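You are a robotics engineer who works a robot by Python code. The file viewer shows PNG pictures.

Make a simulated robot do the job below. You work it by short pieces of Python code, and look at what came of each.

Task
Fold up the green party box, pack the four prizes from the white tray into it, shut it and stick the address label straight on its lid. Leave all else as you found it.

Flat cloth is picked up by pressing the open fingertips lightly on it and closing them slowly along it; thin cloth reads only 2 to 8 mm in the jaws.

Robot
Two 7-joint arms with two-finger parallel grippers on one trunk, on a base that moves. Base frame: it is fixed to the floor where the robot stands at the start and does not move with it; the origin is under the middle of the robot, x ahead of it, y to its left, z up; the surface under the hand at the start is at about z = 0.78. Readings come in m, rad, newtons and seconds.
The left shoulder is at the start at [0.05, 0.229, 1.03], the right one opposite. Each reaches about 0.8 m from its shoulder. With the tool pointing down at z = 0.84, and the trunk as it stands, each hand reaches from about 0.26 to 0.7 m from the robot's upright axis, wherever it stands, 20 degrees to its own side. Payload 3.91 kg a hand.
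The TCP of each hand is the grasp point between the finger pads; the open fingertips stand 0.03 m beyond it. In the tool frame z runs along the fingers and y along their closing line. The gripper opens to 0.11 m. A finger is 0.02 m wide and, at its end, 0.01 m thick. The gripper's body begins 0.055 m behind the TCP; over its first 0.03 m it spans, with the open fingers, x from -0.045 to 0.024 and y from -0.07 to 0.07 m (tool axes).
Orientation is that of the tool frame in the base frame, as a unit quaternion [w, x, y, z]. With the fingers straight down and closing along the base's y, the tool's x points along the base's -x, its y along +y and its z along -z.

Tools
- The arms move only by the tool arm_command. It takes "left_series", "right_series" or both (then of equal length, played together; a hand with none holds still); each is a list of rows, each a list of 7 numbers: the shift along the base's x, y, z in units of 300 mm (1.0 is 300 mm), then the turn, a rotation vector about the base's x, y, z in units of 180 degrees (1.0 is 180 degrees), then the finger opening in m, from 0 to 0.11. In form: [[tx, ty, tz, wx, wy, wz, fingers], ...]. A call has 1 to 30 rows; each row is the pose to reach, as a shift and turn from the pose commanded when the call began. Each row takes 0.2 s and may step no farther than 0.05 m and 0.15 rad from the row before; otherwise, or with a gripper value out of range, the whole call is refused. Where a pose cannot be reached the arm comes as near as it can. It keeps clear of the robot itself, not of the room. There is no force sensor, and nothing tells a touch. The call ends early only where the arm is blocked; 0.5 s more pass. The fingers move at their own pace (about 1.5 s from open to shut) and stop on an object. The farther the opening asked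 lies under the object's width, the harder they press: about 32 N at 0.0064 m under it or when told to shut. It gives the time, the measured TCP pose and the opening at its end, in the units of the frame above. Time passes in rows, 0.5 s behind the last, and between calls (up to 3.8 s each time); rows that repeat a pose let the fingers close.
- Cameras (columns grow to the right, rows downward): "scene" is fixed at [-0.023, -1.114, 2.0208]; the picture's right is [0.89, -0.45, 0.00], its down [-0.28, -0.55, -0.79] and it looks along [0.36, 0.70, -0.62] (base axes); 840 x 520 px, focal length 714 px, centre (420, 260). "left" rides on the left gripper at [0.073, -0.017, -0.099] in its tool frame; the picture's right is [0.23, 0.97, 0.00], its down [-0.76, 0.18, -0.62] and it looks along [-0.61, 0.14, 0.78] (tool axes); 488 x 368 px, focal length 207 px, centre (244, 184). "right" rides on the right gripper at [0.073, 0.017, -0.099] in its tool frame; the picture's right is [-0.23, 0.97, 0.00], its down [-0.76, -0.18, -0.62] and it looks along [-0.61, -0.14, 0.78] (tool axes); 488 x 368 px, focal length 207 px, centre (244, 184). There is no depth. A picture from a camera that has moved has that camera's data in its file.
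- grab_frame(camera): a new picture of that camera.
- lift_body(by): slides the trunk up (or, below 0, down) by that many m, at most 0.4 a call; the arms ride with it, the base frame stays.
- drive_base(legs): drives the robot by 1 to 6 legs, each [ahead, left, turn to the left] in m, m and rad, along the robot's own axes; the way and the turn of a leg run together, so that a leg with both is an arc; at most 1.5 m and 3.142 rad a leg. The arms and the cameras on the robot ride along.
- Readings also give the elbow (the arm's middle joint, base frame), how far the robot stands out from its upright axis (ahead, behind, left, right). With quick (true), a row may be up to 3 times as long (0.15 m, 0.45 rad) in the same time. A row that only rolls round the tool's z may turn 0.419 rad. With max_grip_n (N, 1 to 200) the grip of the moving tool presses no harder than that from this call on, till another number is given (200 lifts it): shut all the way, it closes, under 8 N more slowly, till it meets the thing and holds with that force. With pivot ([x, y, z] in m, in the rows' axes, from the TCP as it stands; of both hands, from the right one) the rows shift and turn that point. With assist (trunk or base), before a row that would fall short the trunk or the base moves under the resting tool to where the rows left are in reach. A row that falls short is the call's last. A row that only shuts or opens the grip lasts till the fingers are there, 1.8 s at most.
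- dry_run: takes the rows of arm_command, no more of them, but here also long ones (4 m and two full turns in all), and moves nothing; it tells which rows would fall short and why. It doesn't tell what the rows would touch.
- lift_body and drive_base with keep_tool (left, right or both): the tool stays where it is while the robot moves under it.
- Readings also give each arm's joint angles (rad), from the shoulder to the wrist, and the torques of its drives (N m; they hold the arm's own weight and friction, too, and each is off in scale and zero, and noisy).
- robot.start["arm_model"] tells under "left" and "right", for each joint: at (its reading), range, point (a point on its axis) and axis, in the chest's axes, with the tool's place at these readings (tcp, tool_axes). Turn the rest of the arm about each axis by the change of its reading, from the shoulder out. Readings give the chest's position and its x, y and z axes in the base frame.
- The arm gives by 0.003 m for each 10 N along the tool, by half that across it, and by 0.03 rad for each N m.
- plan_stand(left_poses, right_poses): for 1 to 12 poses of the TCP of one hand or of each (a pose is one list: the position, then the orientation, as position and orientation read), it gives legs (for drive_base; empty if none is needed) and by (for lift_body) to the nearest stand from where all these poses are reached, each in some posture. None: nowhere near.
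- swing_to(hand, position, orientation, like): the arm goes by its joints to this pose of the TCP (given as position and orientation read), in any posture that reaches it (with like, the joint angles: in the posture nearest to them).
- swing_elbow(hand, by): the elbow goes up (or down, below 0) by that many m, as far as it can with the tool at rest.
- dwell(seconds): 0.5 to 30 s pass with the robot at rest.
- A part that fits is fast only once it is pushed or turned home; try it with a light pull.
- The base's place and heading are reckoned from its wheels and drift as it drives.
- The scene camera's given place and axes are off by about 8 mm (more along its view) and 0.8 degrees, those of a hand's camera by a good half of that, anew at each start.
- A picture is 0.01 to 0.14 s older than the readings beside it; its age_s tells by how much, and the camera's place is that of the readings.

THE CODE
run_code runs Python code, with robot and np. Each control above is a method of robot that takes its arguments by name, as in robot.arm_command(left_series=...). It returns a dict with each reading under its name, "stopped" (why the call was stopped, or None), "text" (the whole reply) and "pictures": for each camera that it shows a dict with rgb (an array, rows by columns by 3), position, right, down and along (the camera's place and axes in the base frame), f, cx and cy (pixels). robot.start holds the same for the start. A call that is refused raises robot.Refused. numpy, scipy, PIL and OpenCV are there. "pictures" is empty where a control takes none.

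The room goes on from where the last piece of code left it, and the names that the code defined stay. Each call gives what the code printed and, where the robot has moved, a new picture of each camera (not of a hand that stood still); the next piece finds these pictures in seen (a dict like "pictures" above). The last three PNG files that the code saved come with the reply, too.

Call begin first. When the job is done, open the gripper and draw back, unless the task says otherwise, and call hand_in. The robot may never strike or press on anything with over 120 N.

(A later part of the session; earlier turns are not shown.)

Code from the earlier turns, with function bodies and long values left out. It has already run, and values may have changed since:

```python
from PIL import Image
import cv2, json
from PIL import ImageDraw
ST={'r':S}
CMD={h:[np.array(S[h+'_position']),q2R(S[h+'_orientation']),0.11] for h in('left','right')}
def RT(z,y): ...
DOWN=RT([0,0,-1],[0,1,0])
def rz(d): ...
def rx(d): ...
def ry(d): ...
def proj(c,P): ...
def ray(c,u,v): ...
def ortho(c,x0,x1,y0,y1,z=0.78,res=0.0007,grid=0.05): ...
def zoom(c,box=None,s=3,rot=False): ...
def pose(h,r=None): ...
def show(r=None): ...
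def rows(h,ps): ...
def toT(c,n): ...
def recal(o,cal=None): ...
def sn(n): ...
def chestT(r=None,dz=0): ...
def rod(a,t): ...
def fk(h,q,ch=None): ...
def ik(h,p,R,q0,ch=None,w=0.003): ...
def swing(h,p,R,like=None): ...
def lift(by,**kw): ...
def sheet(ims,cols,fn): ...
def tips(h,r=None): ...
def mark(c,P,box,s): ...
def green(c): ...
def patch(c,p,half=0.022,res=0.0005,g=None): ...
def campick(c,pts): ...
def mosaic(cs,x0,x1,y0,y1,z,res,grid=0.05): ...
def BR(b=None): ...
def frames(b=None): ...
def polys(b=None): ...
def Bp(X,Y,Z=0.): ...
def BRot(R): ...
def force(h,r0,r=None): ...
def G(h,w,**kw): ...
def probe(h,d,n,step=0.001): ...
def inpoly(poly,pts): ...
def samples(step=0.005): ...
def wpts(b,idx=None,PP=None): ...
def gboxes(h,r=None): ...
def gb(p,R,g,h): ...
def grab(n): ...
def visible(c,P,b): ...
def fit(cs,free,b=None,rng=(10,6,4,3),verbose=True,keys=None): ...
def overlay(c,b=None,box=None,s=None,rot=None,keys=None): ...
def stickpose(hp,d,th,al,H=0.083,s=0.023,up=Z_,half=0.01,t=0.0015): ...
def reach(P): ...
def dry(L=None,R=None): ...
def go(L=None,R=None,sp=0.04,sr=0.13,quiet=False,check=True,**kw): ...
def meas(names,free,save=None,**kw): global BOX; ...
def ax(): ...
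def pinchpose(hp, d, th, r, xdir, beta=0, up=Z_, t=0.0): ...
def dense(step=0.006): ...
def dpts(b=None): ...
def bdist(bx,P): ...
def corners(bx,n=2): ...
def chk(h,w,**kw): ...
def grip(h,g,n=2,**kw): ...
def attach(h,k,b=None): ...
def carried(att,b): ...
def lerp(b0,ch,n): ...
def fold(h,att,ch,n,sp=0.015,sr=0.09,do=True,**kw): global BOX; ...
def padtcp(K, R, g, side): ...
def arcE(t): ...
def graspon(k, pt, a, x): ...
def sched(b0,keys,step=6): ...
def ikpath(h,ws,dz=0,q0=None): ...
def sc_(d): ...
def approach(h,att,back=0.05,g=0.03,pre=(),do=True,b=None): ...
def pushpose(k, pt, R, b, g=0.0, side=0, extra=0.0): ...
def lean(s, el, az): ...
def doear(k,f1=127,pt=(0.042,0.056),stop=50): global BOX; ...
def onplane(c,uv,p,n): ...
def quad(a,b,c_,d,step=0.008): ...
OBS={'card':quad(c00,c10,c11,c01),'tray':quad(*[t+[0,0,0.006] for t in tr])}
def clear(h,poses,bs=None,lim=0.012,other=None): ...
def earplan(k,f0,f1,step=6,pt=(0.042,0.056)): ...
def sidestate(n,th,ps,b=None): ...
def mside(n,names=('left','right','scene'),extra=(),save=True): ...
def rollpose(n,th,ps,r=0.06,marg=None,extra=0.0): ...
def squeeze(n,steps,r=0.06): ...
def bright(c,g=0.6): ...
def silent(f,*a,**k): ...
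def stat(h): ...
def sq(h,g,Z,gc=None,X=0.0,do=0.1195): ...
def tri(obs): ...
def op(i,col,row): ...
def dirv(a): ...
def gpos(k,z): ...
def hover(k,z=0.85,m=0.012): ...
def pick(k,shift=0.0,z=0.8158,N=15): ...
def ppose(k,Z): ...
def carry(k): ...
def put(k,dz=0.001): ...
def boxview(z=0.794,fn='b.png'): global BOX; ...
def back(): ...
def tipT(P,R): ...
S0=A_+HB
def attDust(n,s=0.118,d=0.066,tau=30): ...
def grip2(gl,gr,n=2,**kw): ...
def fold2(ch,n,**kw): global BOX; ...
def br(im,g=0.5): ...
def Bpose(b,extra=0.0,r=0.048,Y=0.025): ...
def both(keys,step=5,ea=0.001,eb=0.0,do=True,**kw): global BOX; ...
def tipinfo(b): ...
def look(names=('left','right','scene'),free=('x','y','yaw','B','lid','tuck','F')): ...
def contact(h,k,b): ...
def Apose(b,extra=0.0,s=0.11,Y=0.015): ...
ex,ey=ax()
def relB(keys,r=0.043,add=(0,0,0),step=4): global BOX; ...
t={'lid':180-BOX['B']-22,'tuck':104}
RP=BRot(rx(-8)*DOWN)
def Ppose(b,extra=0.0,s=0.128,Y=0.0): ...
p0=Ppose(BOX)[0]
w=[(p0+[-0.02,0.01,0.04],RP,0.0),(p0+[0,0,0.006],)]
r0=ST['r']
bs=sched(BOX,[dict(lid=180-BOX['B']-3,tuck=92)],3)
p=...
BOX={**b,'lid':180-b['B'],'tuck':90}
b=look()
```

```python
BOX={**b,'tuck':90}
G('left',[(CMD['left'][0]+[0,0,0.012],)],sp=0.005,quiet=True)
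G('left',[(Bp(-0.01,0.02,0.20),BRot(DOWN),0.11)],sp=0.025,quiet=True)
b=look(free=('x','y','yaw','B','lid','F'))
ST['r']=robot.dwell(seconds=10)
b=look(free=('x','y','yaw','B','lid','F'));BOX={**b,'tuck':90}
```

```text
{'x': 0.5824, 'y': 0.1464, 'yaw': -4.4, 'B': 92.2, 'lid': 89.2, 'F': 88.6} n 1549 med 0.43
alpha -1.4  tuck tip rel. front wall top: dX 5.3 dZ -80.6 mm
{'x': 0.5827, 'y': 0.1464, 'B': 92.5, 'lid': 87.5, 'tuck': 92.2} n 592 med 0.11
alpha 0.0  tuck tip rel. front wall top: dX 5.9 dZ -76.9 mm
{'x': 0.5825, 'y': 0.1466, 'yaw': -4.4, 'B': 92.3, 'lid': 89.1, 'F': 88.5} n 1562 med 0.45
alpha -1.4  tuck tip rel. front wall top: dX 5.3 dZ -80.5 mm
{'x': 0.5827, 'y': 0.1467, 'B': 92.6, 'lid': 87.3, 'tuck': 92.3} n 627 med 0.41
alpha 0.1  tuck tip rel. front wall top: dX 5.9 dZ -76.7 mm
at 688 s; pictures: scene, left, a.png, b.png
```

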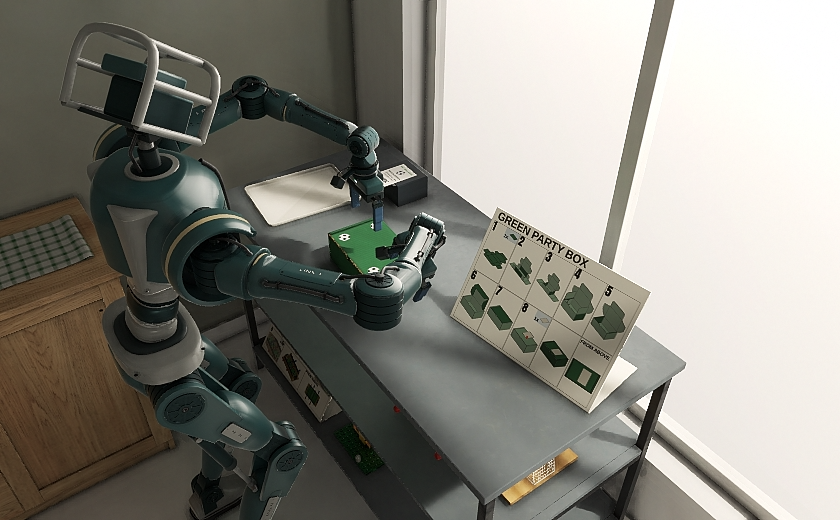

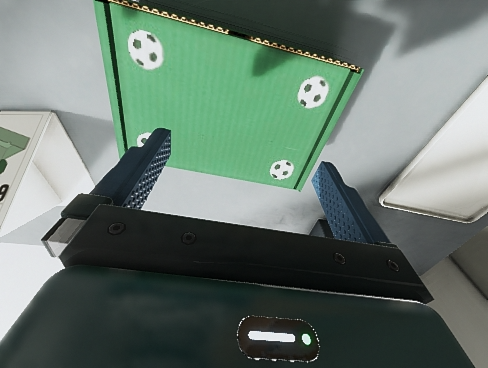

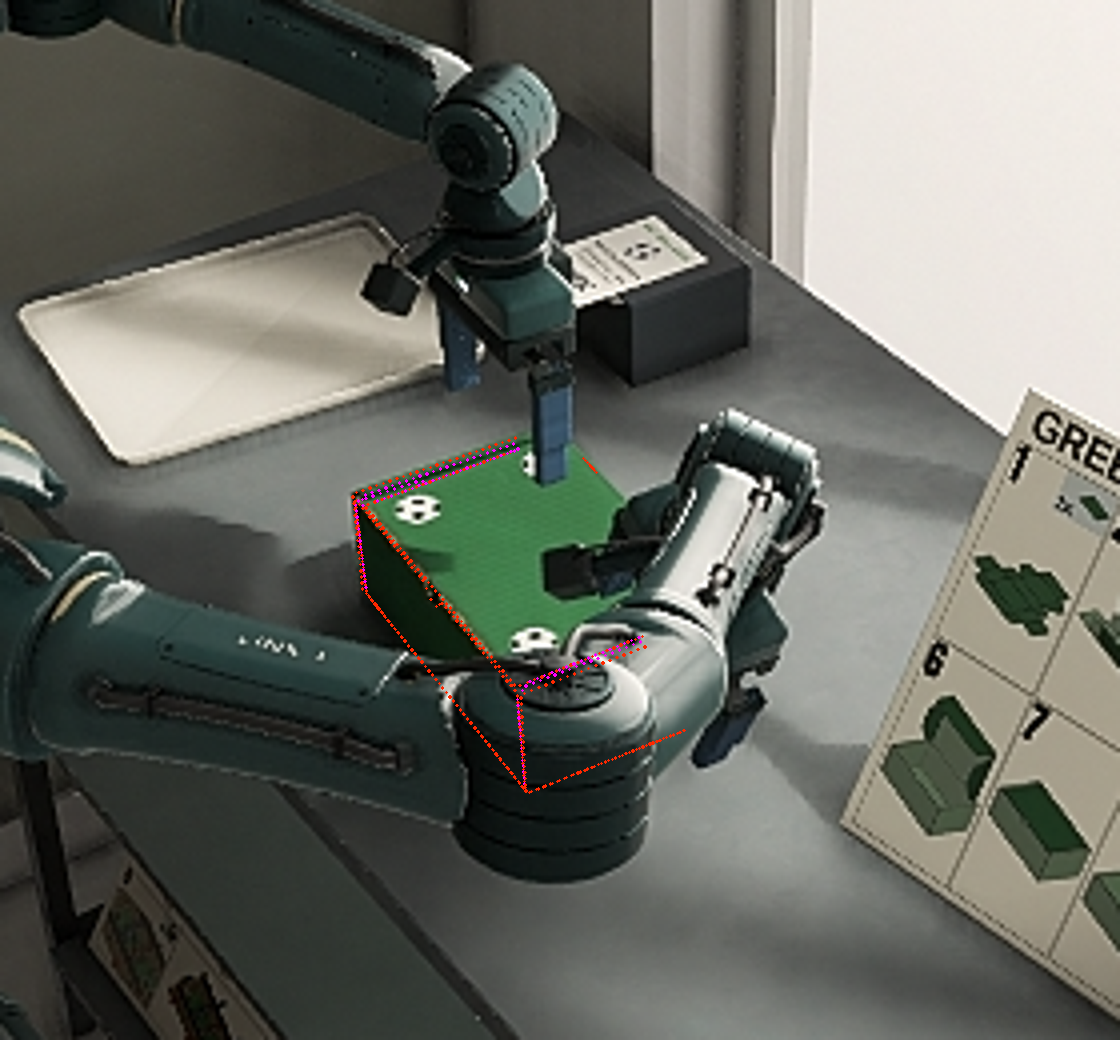

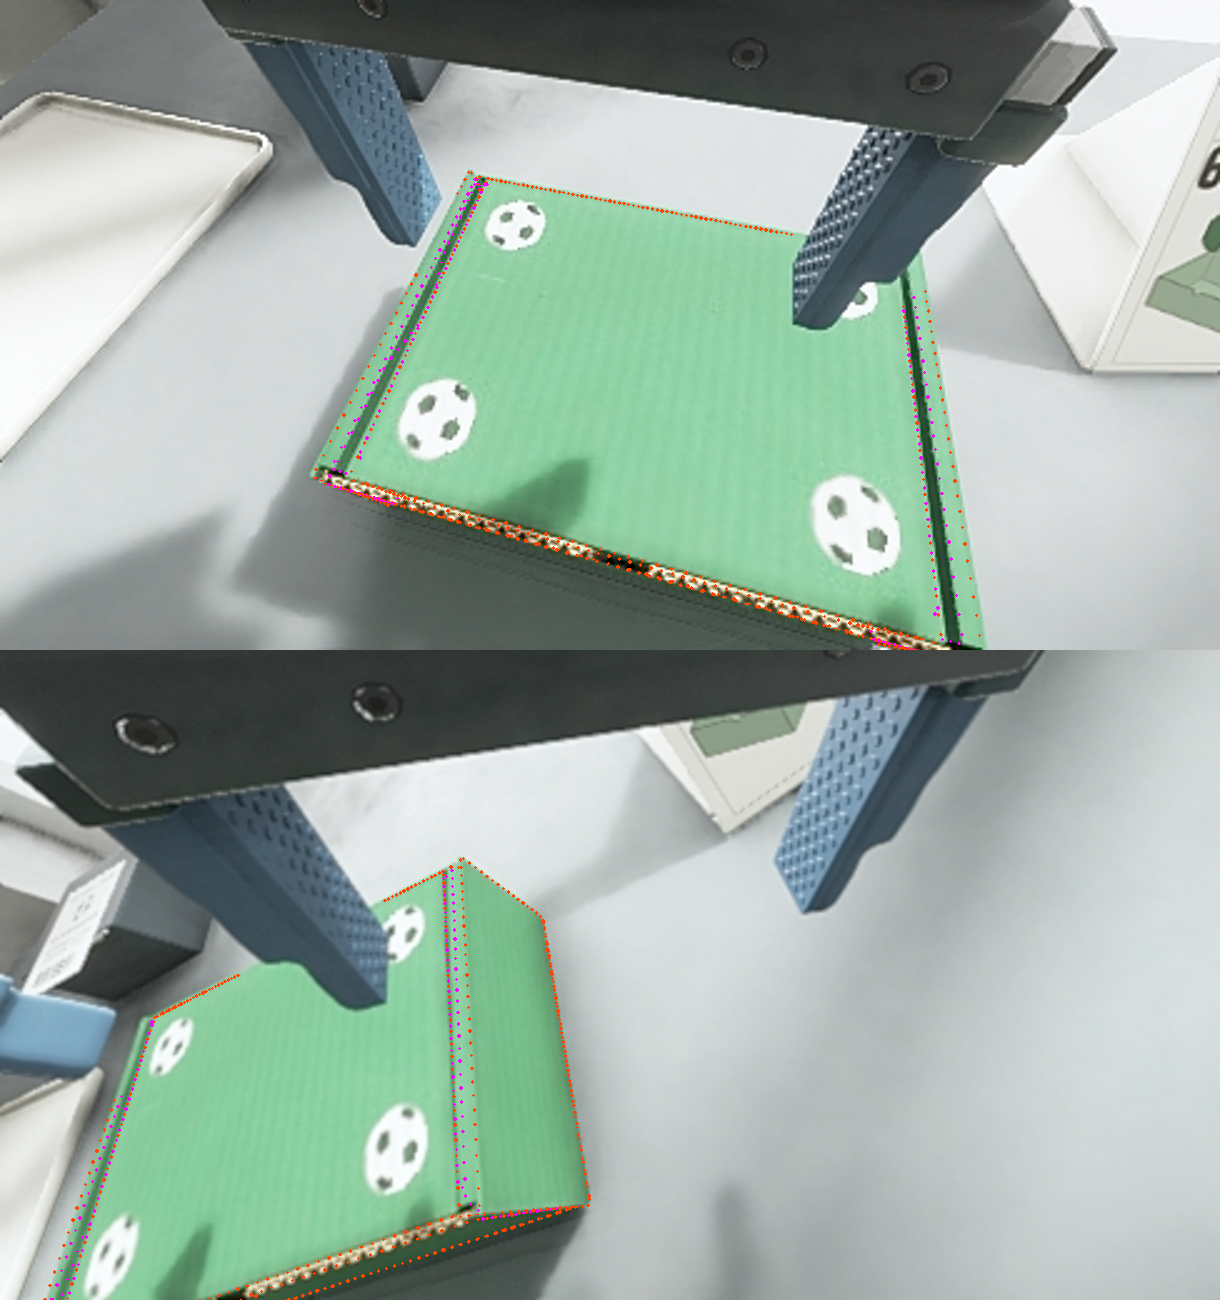

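```python
LV=[]
for p,R in [((0.66,0.40,1.0),ry(-15)*DOWN),((0.76,0.42,0.95),ry(-30)*DOWN),((0.74,0.36,0.93),rz(30)*ry(-45)*DOWN),((0.73,0.49,0.93),rz(-30)*ry(-45)*DOWN),((0.70,0.42,0.90),ry(-70)*DOWN)]:
    w=[(np.array(p),R,0.11)]
    if chk('left',w): continue
    G('left',w,sp=0.03,quiet=True);LV.append(grab('left'))
sheet([zoom(c,(70,0,430,240),2.6,True) for c in LV[1:]],2,'b.png')
w=[(np.array([0.53,-0.22,1.0]),None,0.11),(np.array([0.62,-0.38,0.97]),rz(-8)*ry(-25)*DOWN,0.11)]
if not chk('right',w):
    G('right',w,sp=0.03,quiet=True);cC=grab('right');zoom(cC,(0,0,488,260),3.5,True).save('a.png')
```

```text
clear: free of 25
ok
clear: free of 12
ok
clear: free of 7
ok
clear: free of 14
ok
clear: free of 9
ok
clear: free of 35
ok
at 701 s; pictures: scene, right, left, b.png, a.png
```

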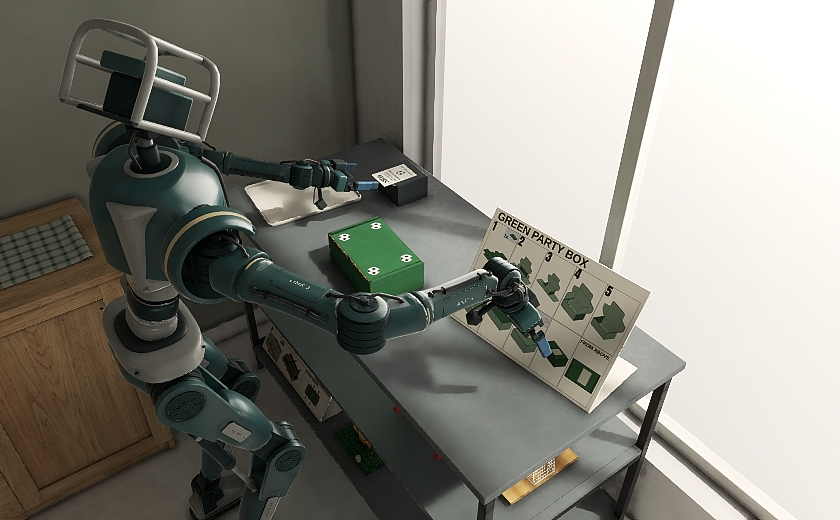

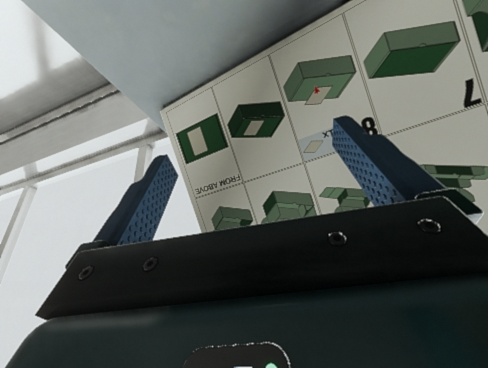

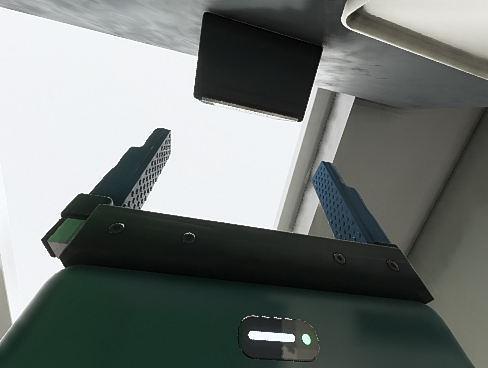

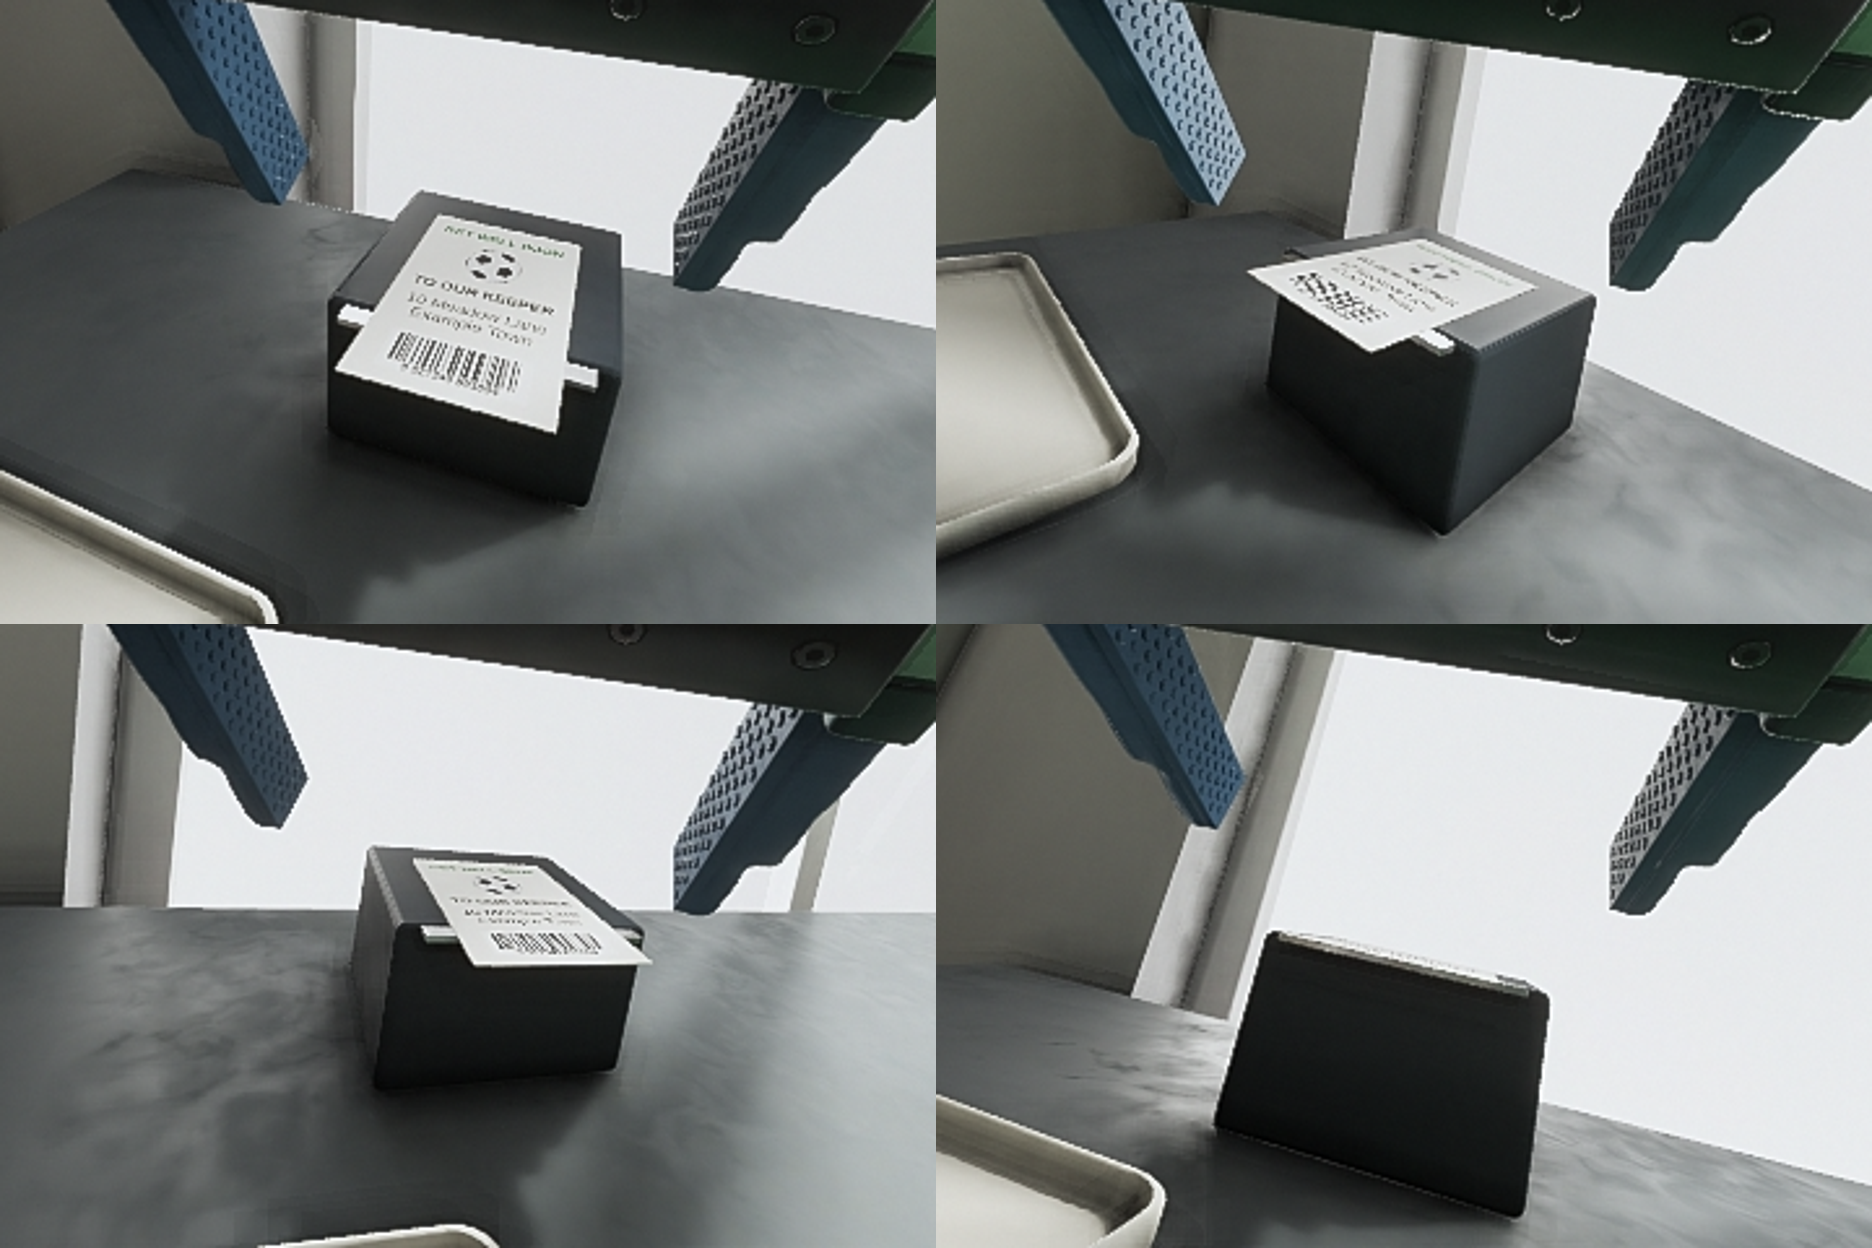

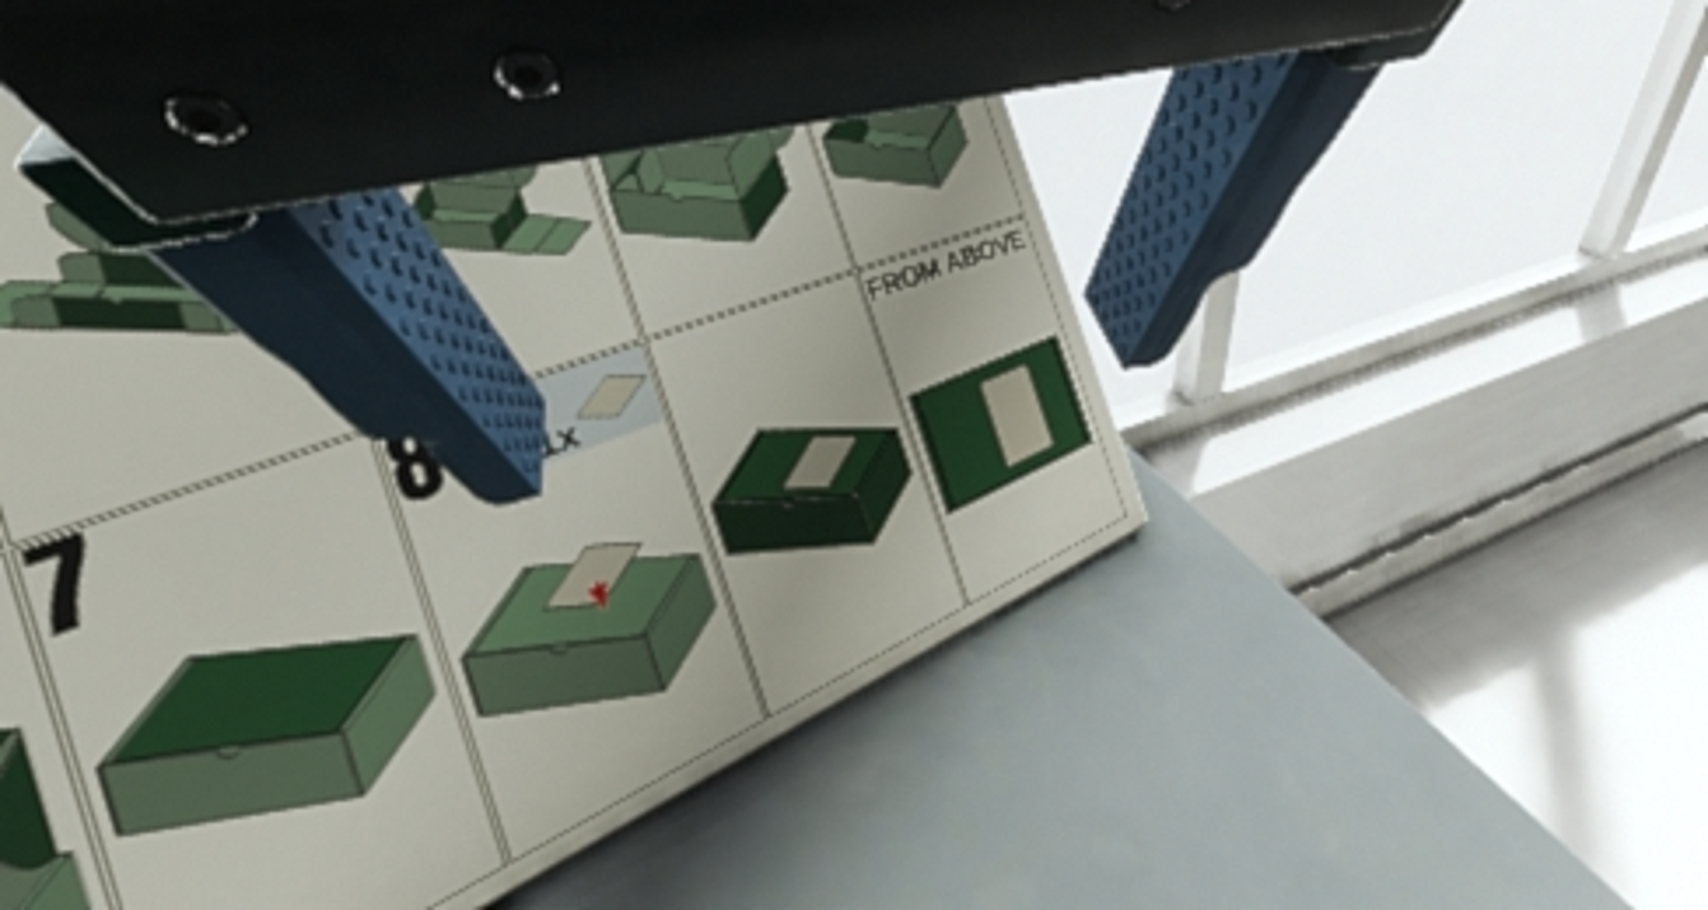

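```python
w=[(np.array([0.665,-0.44,0.93]),rz(-25)*ry(-30)*DOWN,0.11)]
if not chk('right',w):
    G('right',w,sp=0.03,quiet=True);cC=grab('right');zoom(cC,(120,20,360,220),6,True).save('a.png')
def zp(i,x,y):
    u=430-x/2.6;v=240-y/2.6;c=LV[i];return (c,c['position']+0.2*np.array(ray(c,u,v)))
LC={'FL':{1:(335,371),2:(1247-936,270),3:(474,966-624)},'FR':{1:(555,433),2:(1371-936,352),3:(653,963-624)},'BR':{1:(581,245),2:(1538-936,287),3:(535,866-624)},'BL':{1:(438,215),2:(1416-936,239),3:(413,858-624)},
'barL':{1:(338,317),3:(420,935-624),4:(1278-936,937-624)},'barR':{1:(598,385),2:(1441-936,350),4:(1529-936,989-624)}}
LP={}
for k,d in LC.items():
    X,e=tri([zp(i,*px) for i,px in d.items()]);LP[k]=X;print(k,np.round(X,4),round(e*1000,1))
```

```text
clear: free of 9
   near card 37mm@8 tip+
ok
FL [0.7714 0.4638 0.8578] 1.5
FR [0.769  0.388  0.8576] 1.2
BR [0.8844 0.3833 0.8564] 1.1
BL [0.8814 0.4594 0.8581] 1.7
barL [0.8003 0.4757 0.8542] 2.0
barR [0.7915 0.3744 0.8569] 0.8
at 702 s; pictures: scene, right, a.png
```

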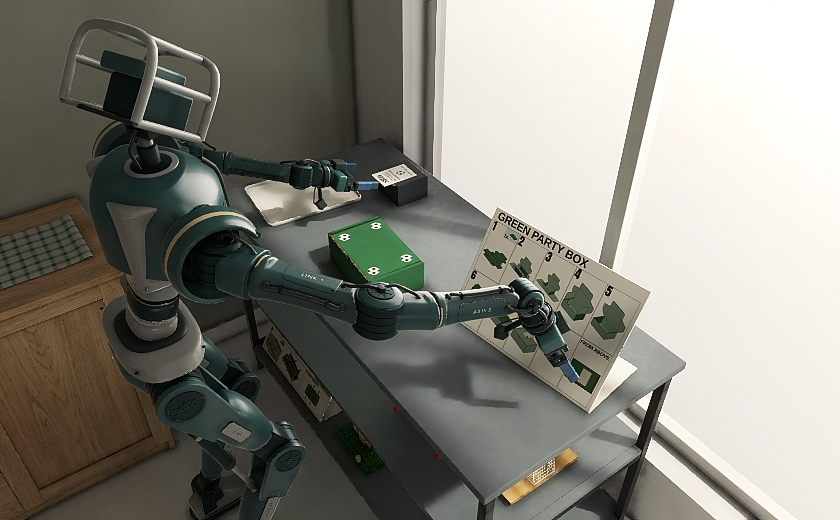

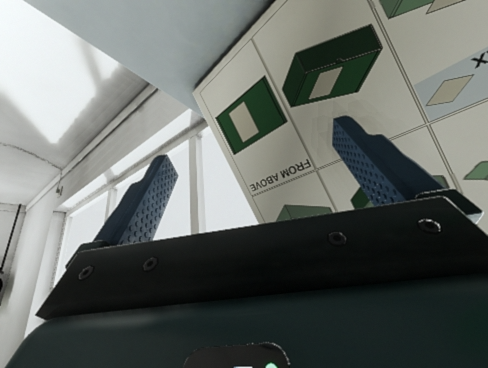

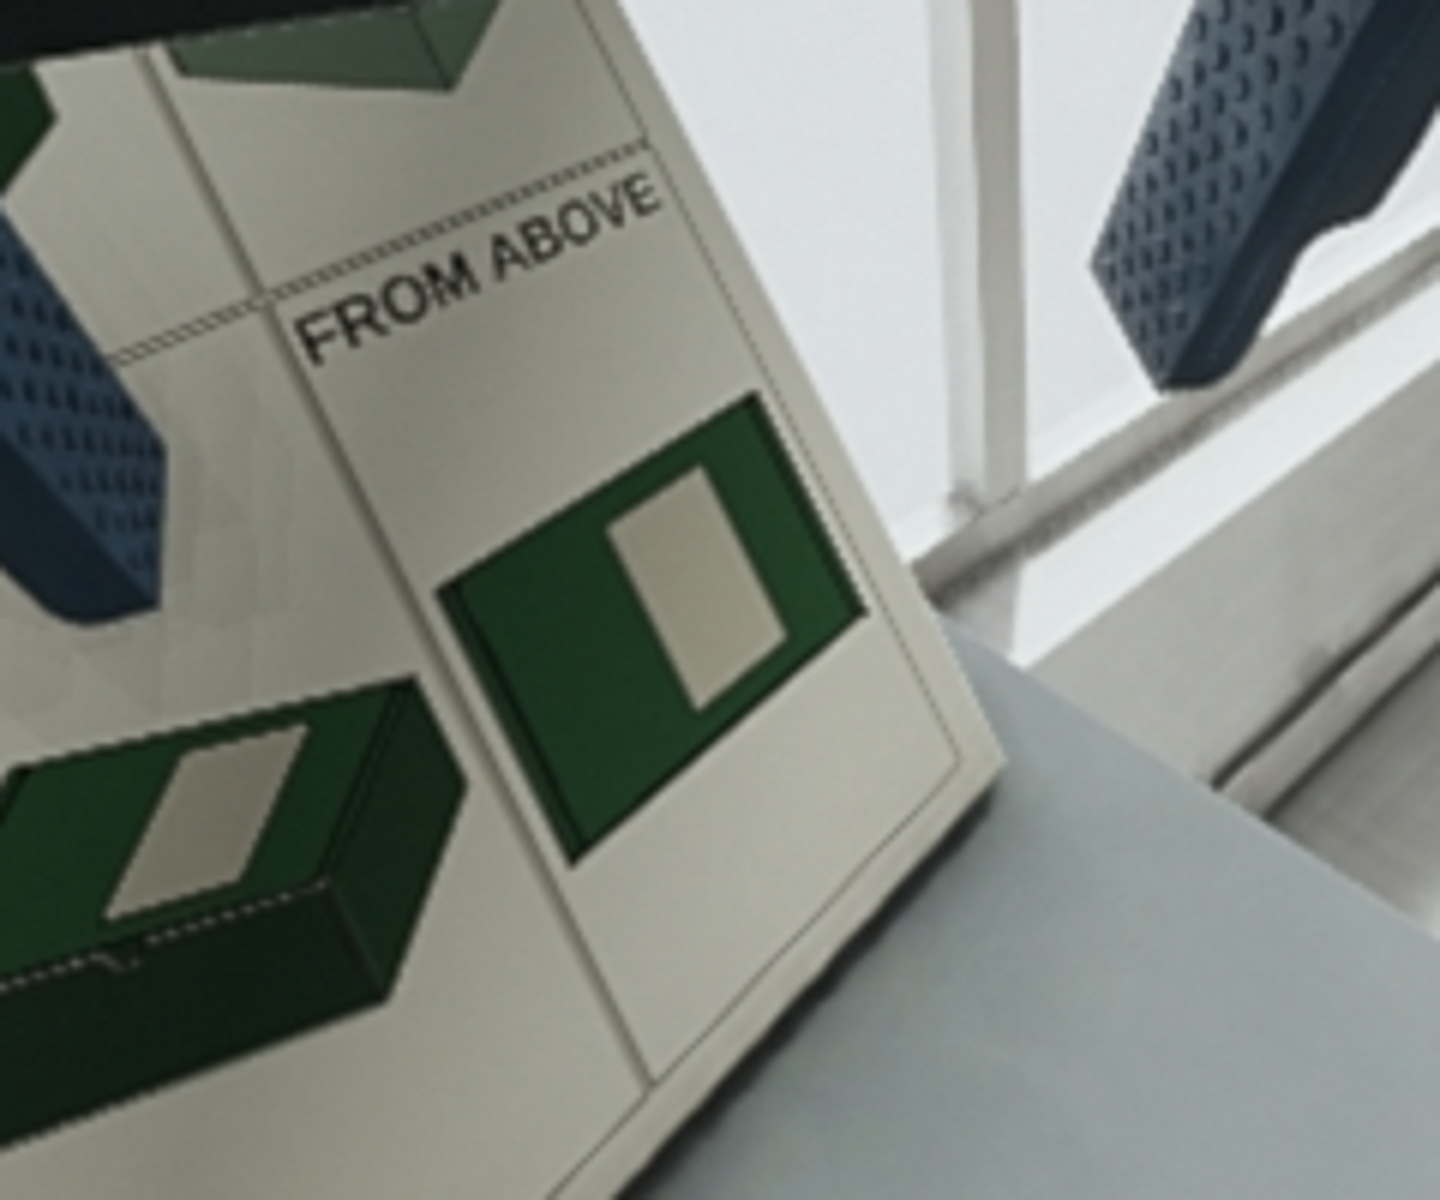

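```python
src=np.float32([[436,593],[757,390],[869,614],[572,868]]);dst=np.float32([[0.0783,0.1195],[0.0783,-0.1195],[-0.0783,-0.1195],[-0.0783,0.1195]])
Hm=cv2.getPerspectiveTransform(src,dst)
q=cv2.perspectiveTransform(np.float32([[[604,526],[700,465],[789,637],[698,714]]]),Hm)[0];print(np.round(q,4),q.mean(0))
im=np.asarray(zoom(cC,(120,20,360,220),6,True));S_=4000
H2=cv2.getPerspectiveTransform(src,np.float32([[(0.14-y)*S_,(0.10-x)*S_] for x,y in dst]))
Image.fromarray(cv2.warpPerspective(im,H2,(1120,800))).save('a.png')
w=[(np.array([0.58,-0.36,1.0]),),(np.array([0.48,-0.15,1.0]),BRot(rx(15)*DOWN),0.11)]
if not chk('right',w): G('right',w,sp=0.03,quiet=True)
o=[ortho(c,0.75,0.92,0.35,0.50,z=0.8575,res=0.00025,grid=0.02) for c in (LV[0],LV[1])];sheet(o,2,'b.png')
```

```text
[[ 0.0596  0.0174]
 [ 0.0585 -0.0572]
 [-0.0571 -0.0592]
 [-0.0581  0.0171]] [ 0.00072995 -0.02048754]
clear: free of 38
ok
at 705 s; pictures: scene, right, a.png, b.png
```

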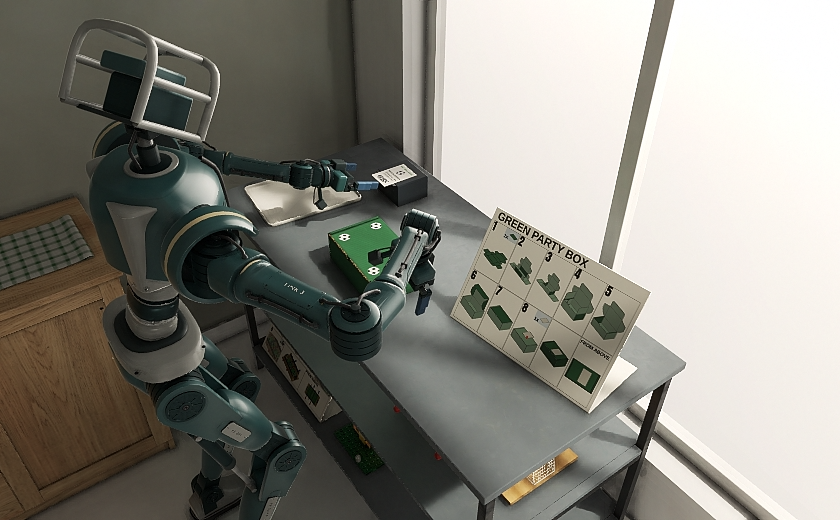

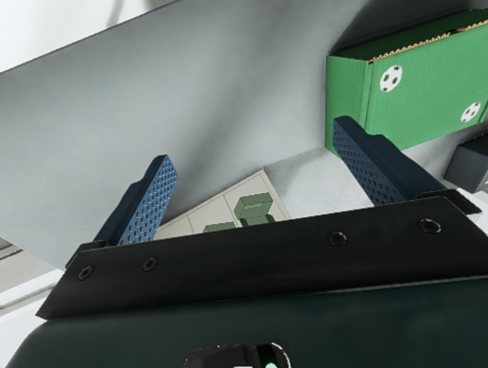

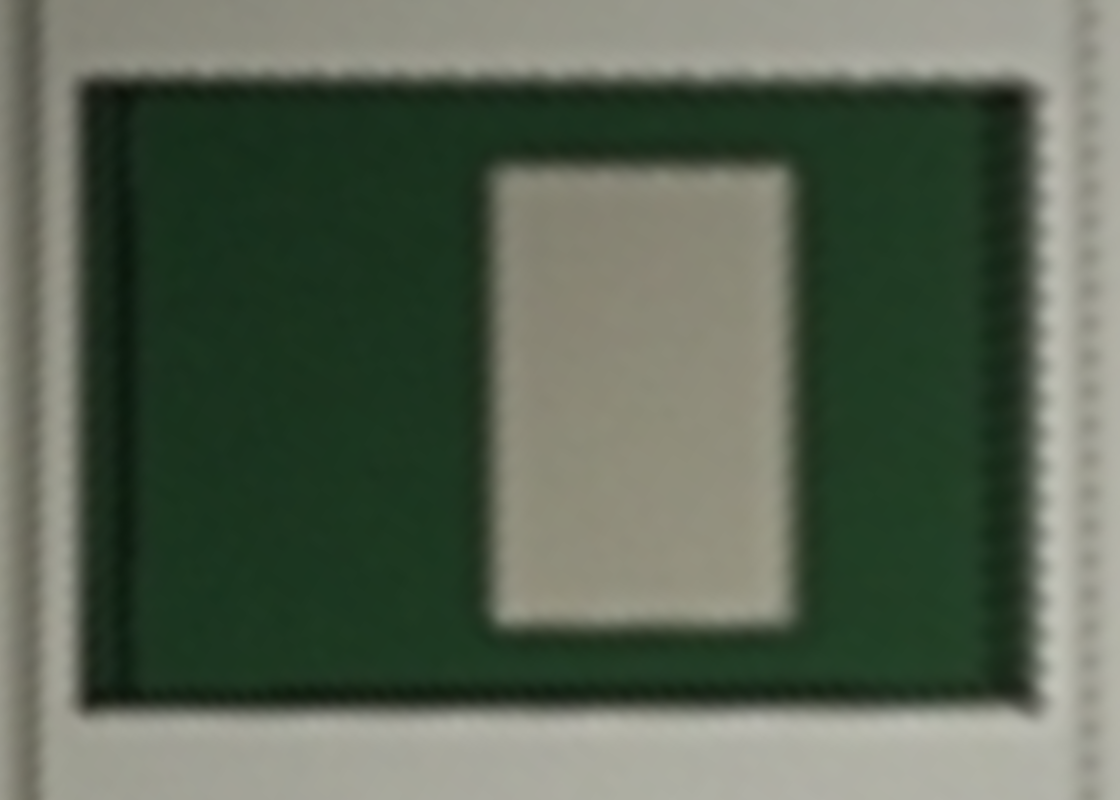

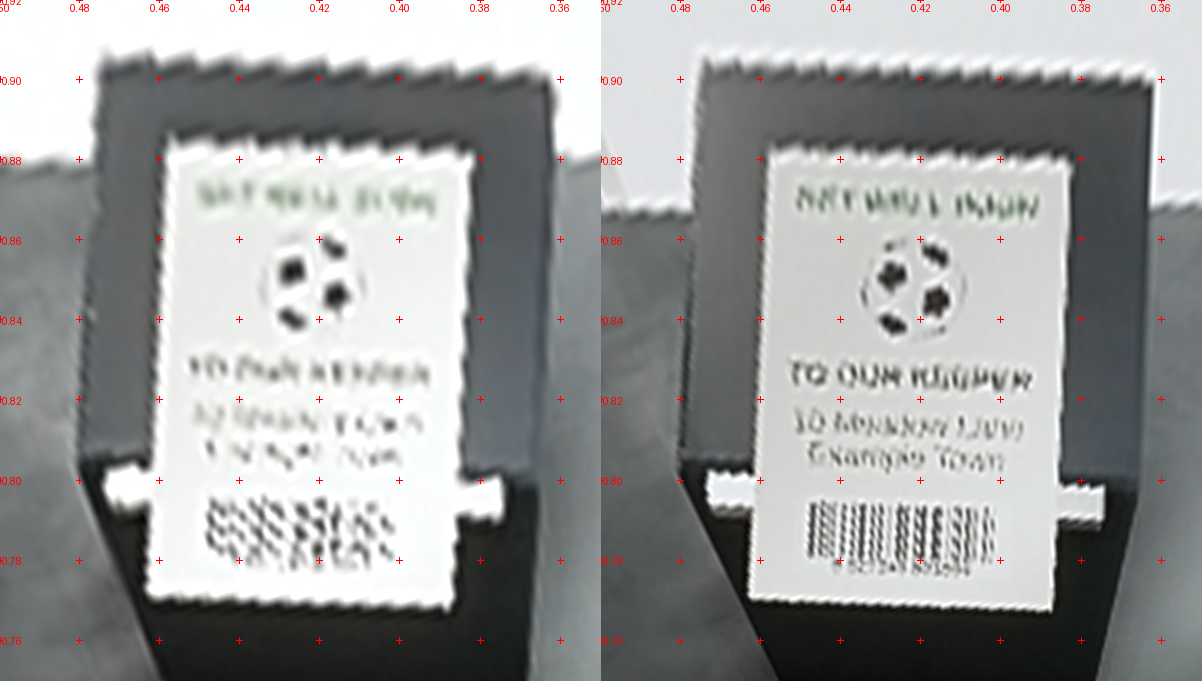

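```python
LY=-2.4;Ln=np.array([0.7692,0.4252,0.8575])
def Rlab(yaw,pitch): return rz(yaw)*ry(pitch)*RT(np.array([1.,0,0]),np.array([0,0,1.]))
RL=Rlab(LY+5,4);print(RL.as_matrix().round(2))
tipG=Ln+dirv(LY)*0.0165
pG=tipG-RL.apply([0,0,0.0305])
w=[(np.array([0.68,0.41,0.93]),None,0.03),(pG-dirv(LY)*0.05+[0,0,0.06],RL,0.03),(pG-dirv(LY)*0.04,),(pG,)]
print(chk('left',w));print(OBS['tray'].min(0),OBS['tray'].max(0))
```

```text
[[-0.05  0.07  1.  ]
 [ 1.    0.    0.05]
 [ 0.    1.   -0.07]]
clear: free of 31
   near tray 14mm@30 body
ok
None
[0.44048394 0.4568938  0.803     ] [0.75113294 0.70860692 0.803     ]
at 705 s; pictures: scene
```

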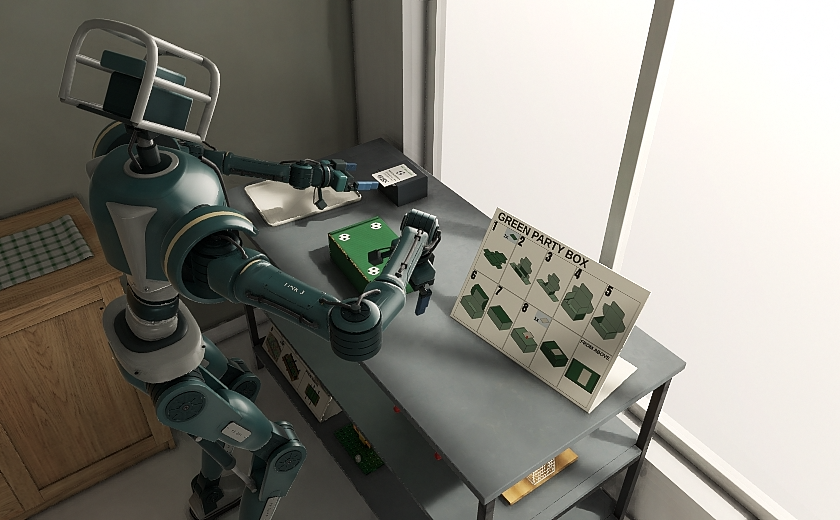

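```python
G('left',w[:2],sp=0.025,quiet=True);G('left',w[2:3],sp=0.015,quiet=True)
G('left',[(pG-dirv(LY)*0.022,)],sp=0.01)
def labov(c,P,box=(120,60,380,240),s=5,g=0.7):
    im=br(zoom(c,box,s),g);d=ImageDraw.Draw(im)
    for u,v in (proj(c,np.array(P))-box[:2])*s: d.ellipse((u-3,v-3,u+3,v+3),outline=(255,0,0))
    return im if c['name']=='scene' else im.rotate(180)
c=grab('left');f=dirv(LY);s=dirv(LY+90)
Pc=[Ln+s*0.038,Ln-s*0.038,Ln+s*0.038+f*0.113,Ln-s*0.038+f*0.113,Ln]
labov(c,Pc,(120,0,380,240)).save('a.png');zoom(grab('scene'),(300,140,440,220),8).save('b.png')
```

```text
L [0.7343 0.4256 0.8601] z [ 1.    0.04 -0.07] y [0.07 0.01 1.  ] g 0.0305 err [1.  1.6 0.5] [-0.2  0.  -0.1] elb [0.32 0.54 1.03] q [ 0.91  0.61 -1.51  1.1  -0.91 -0.74  0.73]
R [ 0.4787 -0.1487  1.0005] z [ 0.02  0.26 -0.97] y [0.07 0.96 0.26] g 0.1101 err [-1.3  1.3  0.5] [-0.1 -0.1 -0.1] elb [ 0.22 -0.37  1.18] q [ 1.46  1.25 -1.47  1.9   1.73 -1.41  0.72]
t 710.1 chest z 1.192
at 710 s; pictures: scene, left, a.png, b.png
```

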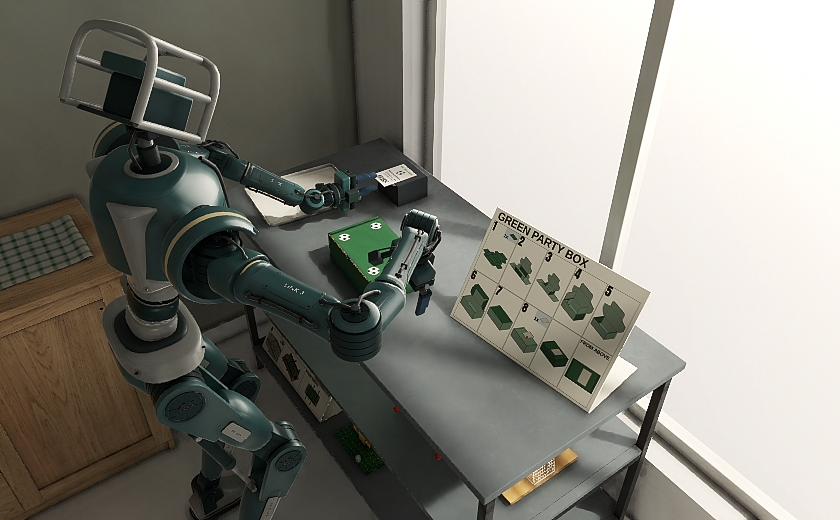

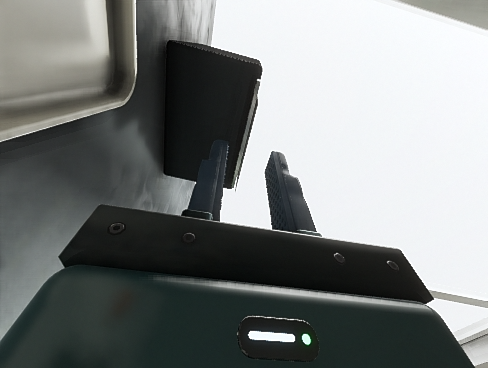

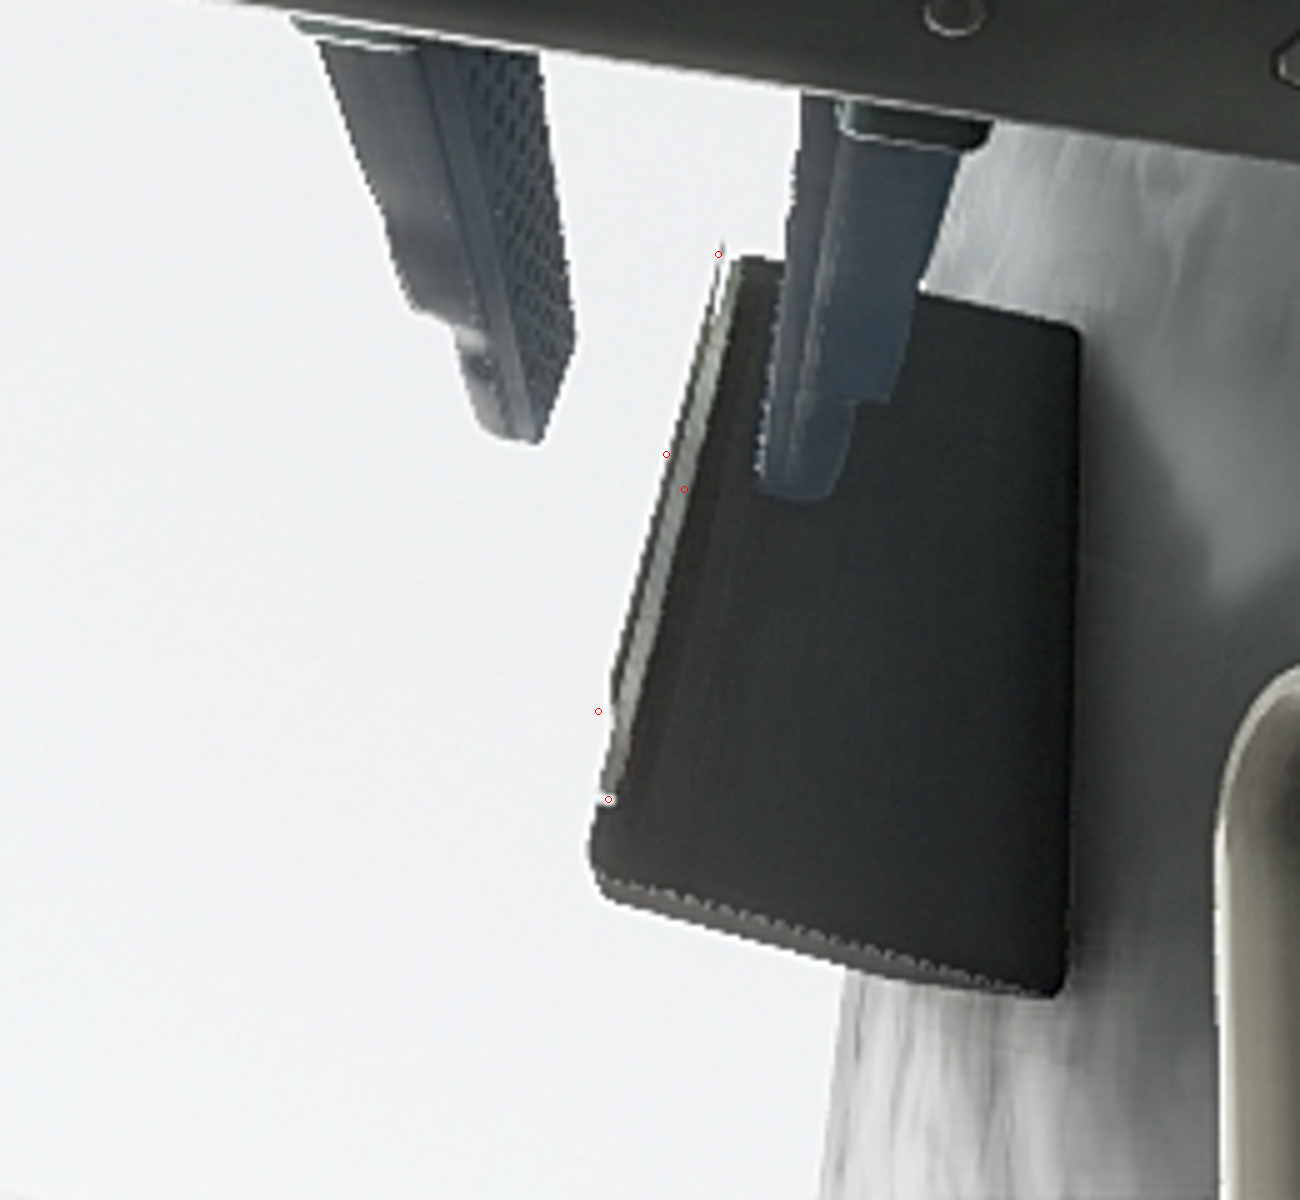

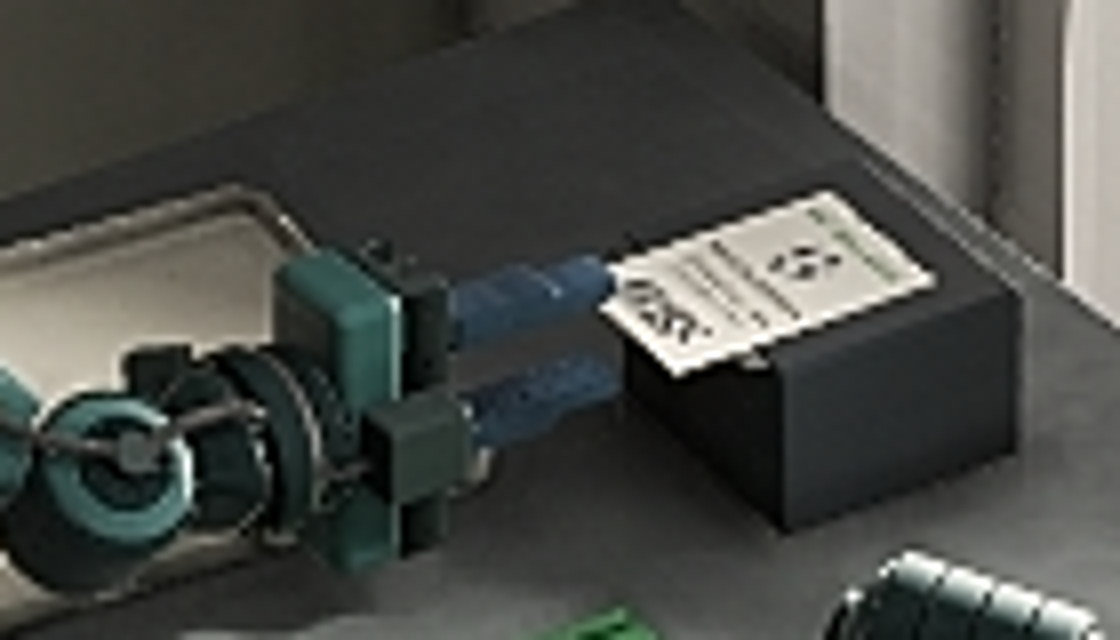

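```python
G('left',[(pG+[-0.0005,-0.001,-0.0005],)],sp=0.006,quiet=True);stat('left')
c1=grab('left');s1=grab('scene')
grip('left',0.008,n=1,max_grip_n=200);grip('left',0.0)
c2=grab('left');s2=grab('scene');show()
sheet([labov(c,Pc,(170,40,330,220),5) for c in(c1,c2)],2,'a.png');sheet([zoom(c,(330,145,440,215),7) for c in(s1,s2)],2,'b.png')
```

```text
0.03 0.0305 pos [0.1505 0.2895 0.076 ] err [-0.2  1.7 -1.6] other [-1.3  1.3  0.5]
left grip 0.0089
left grip 0.0002
L [0.7545 0.4236 0.8615] z [ 1.    0.04 -0.06] y [0.06 0.   1.  ] g 0.0002 err [-0.3  1.5  2.4] [-0.  -0.4 -0.1] elb [0.33 0.52 1.03] q [ 0.93  0.54 -1.51  0.97 -0.95 -0.69  0.79]
R [ 0.4783 -0.1488  1.0007] z [ 0.02  0.26 -0.97] y [0.07 0.96 0.26] g 0.1101 err [-1.7  1.2  0.7] [-0.1 -0.1 -0.1] elb [ 0.22 -0.37  1.18] q [ 1.46  1.25 -1.47  1.9   1.73 -1.41  0.72]
t 712.7 chest z 1.1905
at 713 s; pictures: scene, left, a.png, b.png
```

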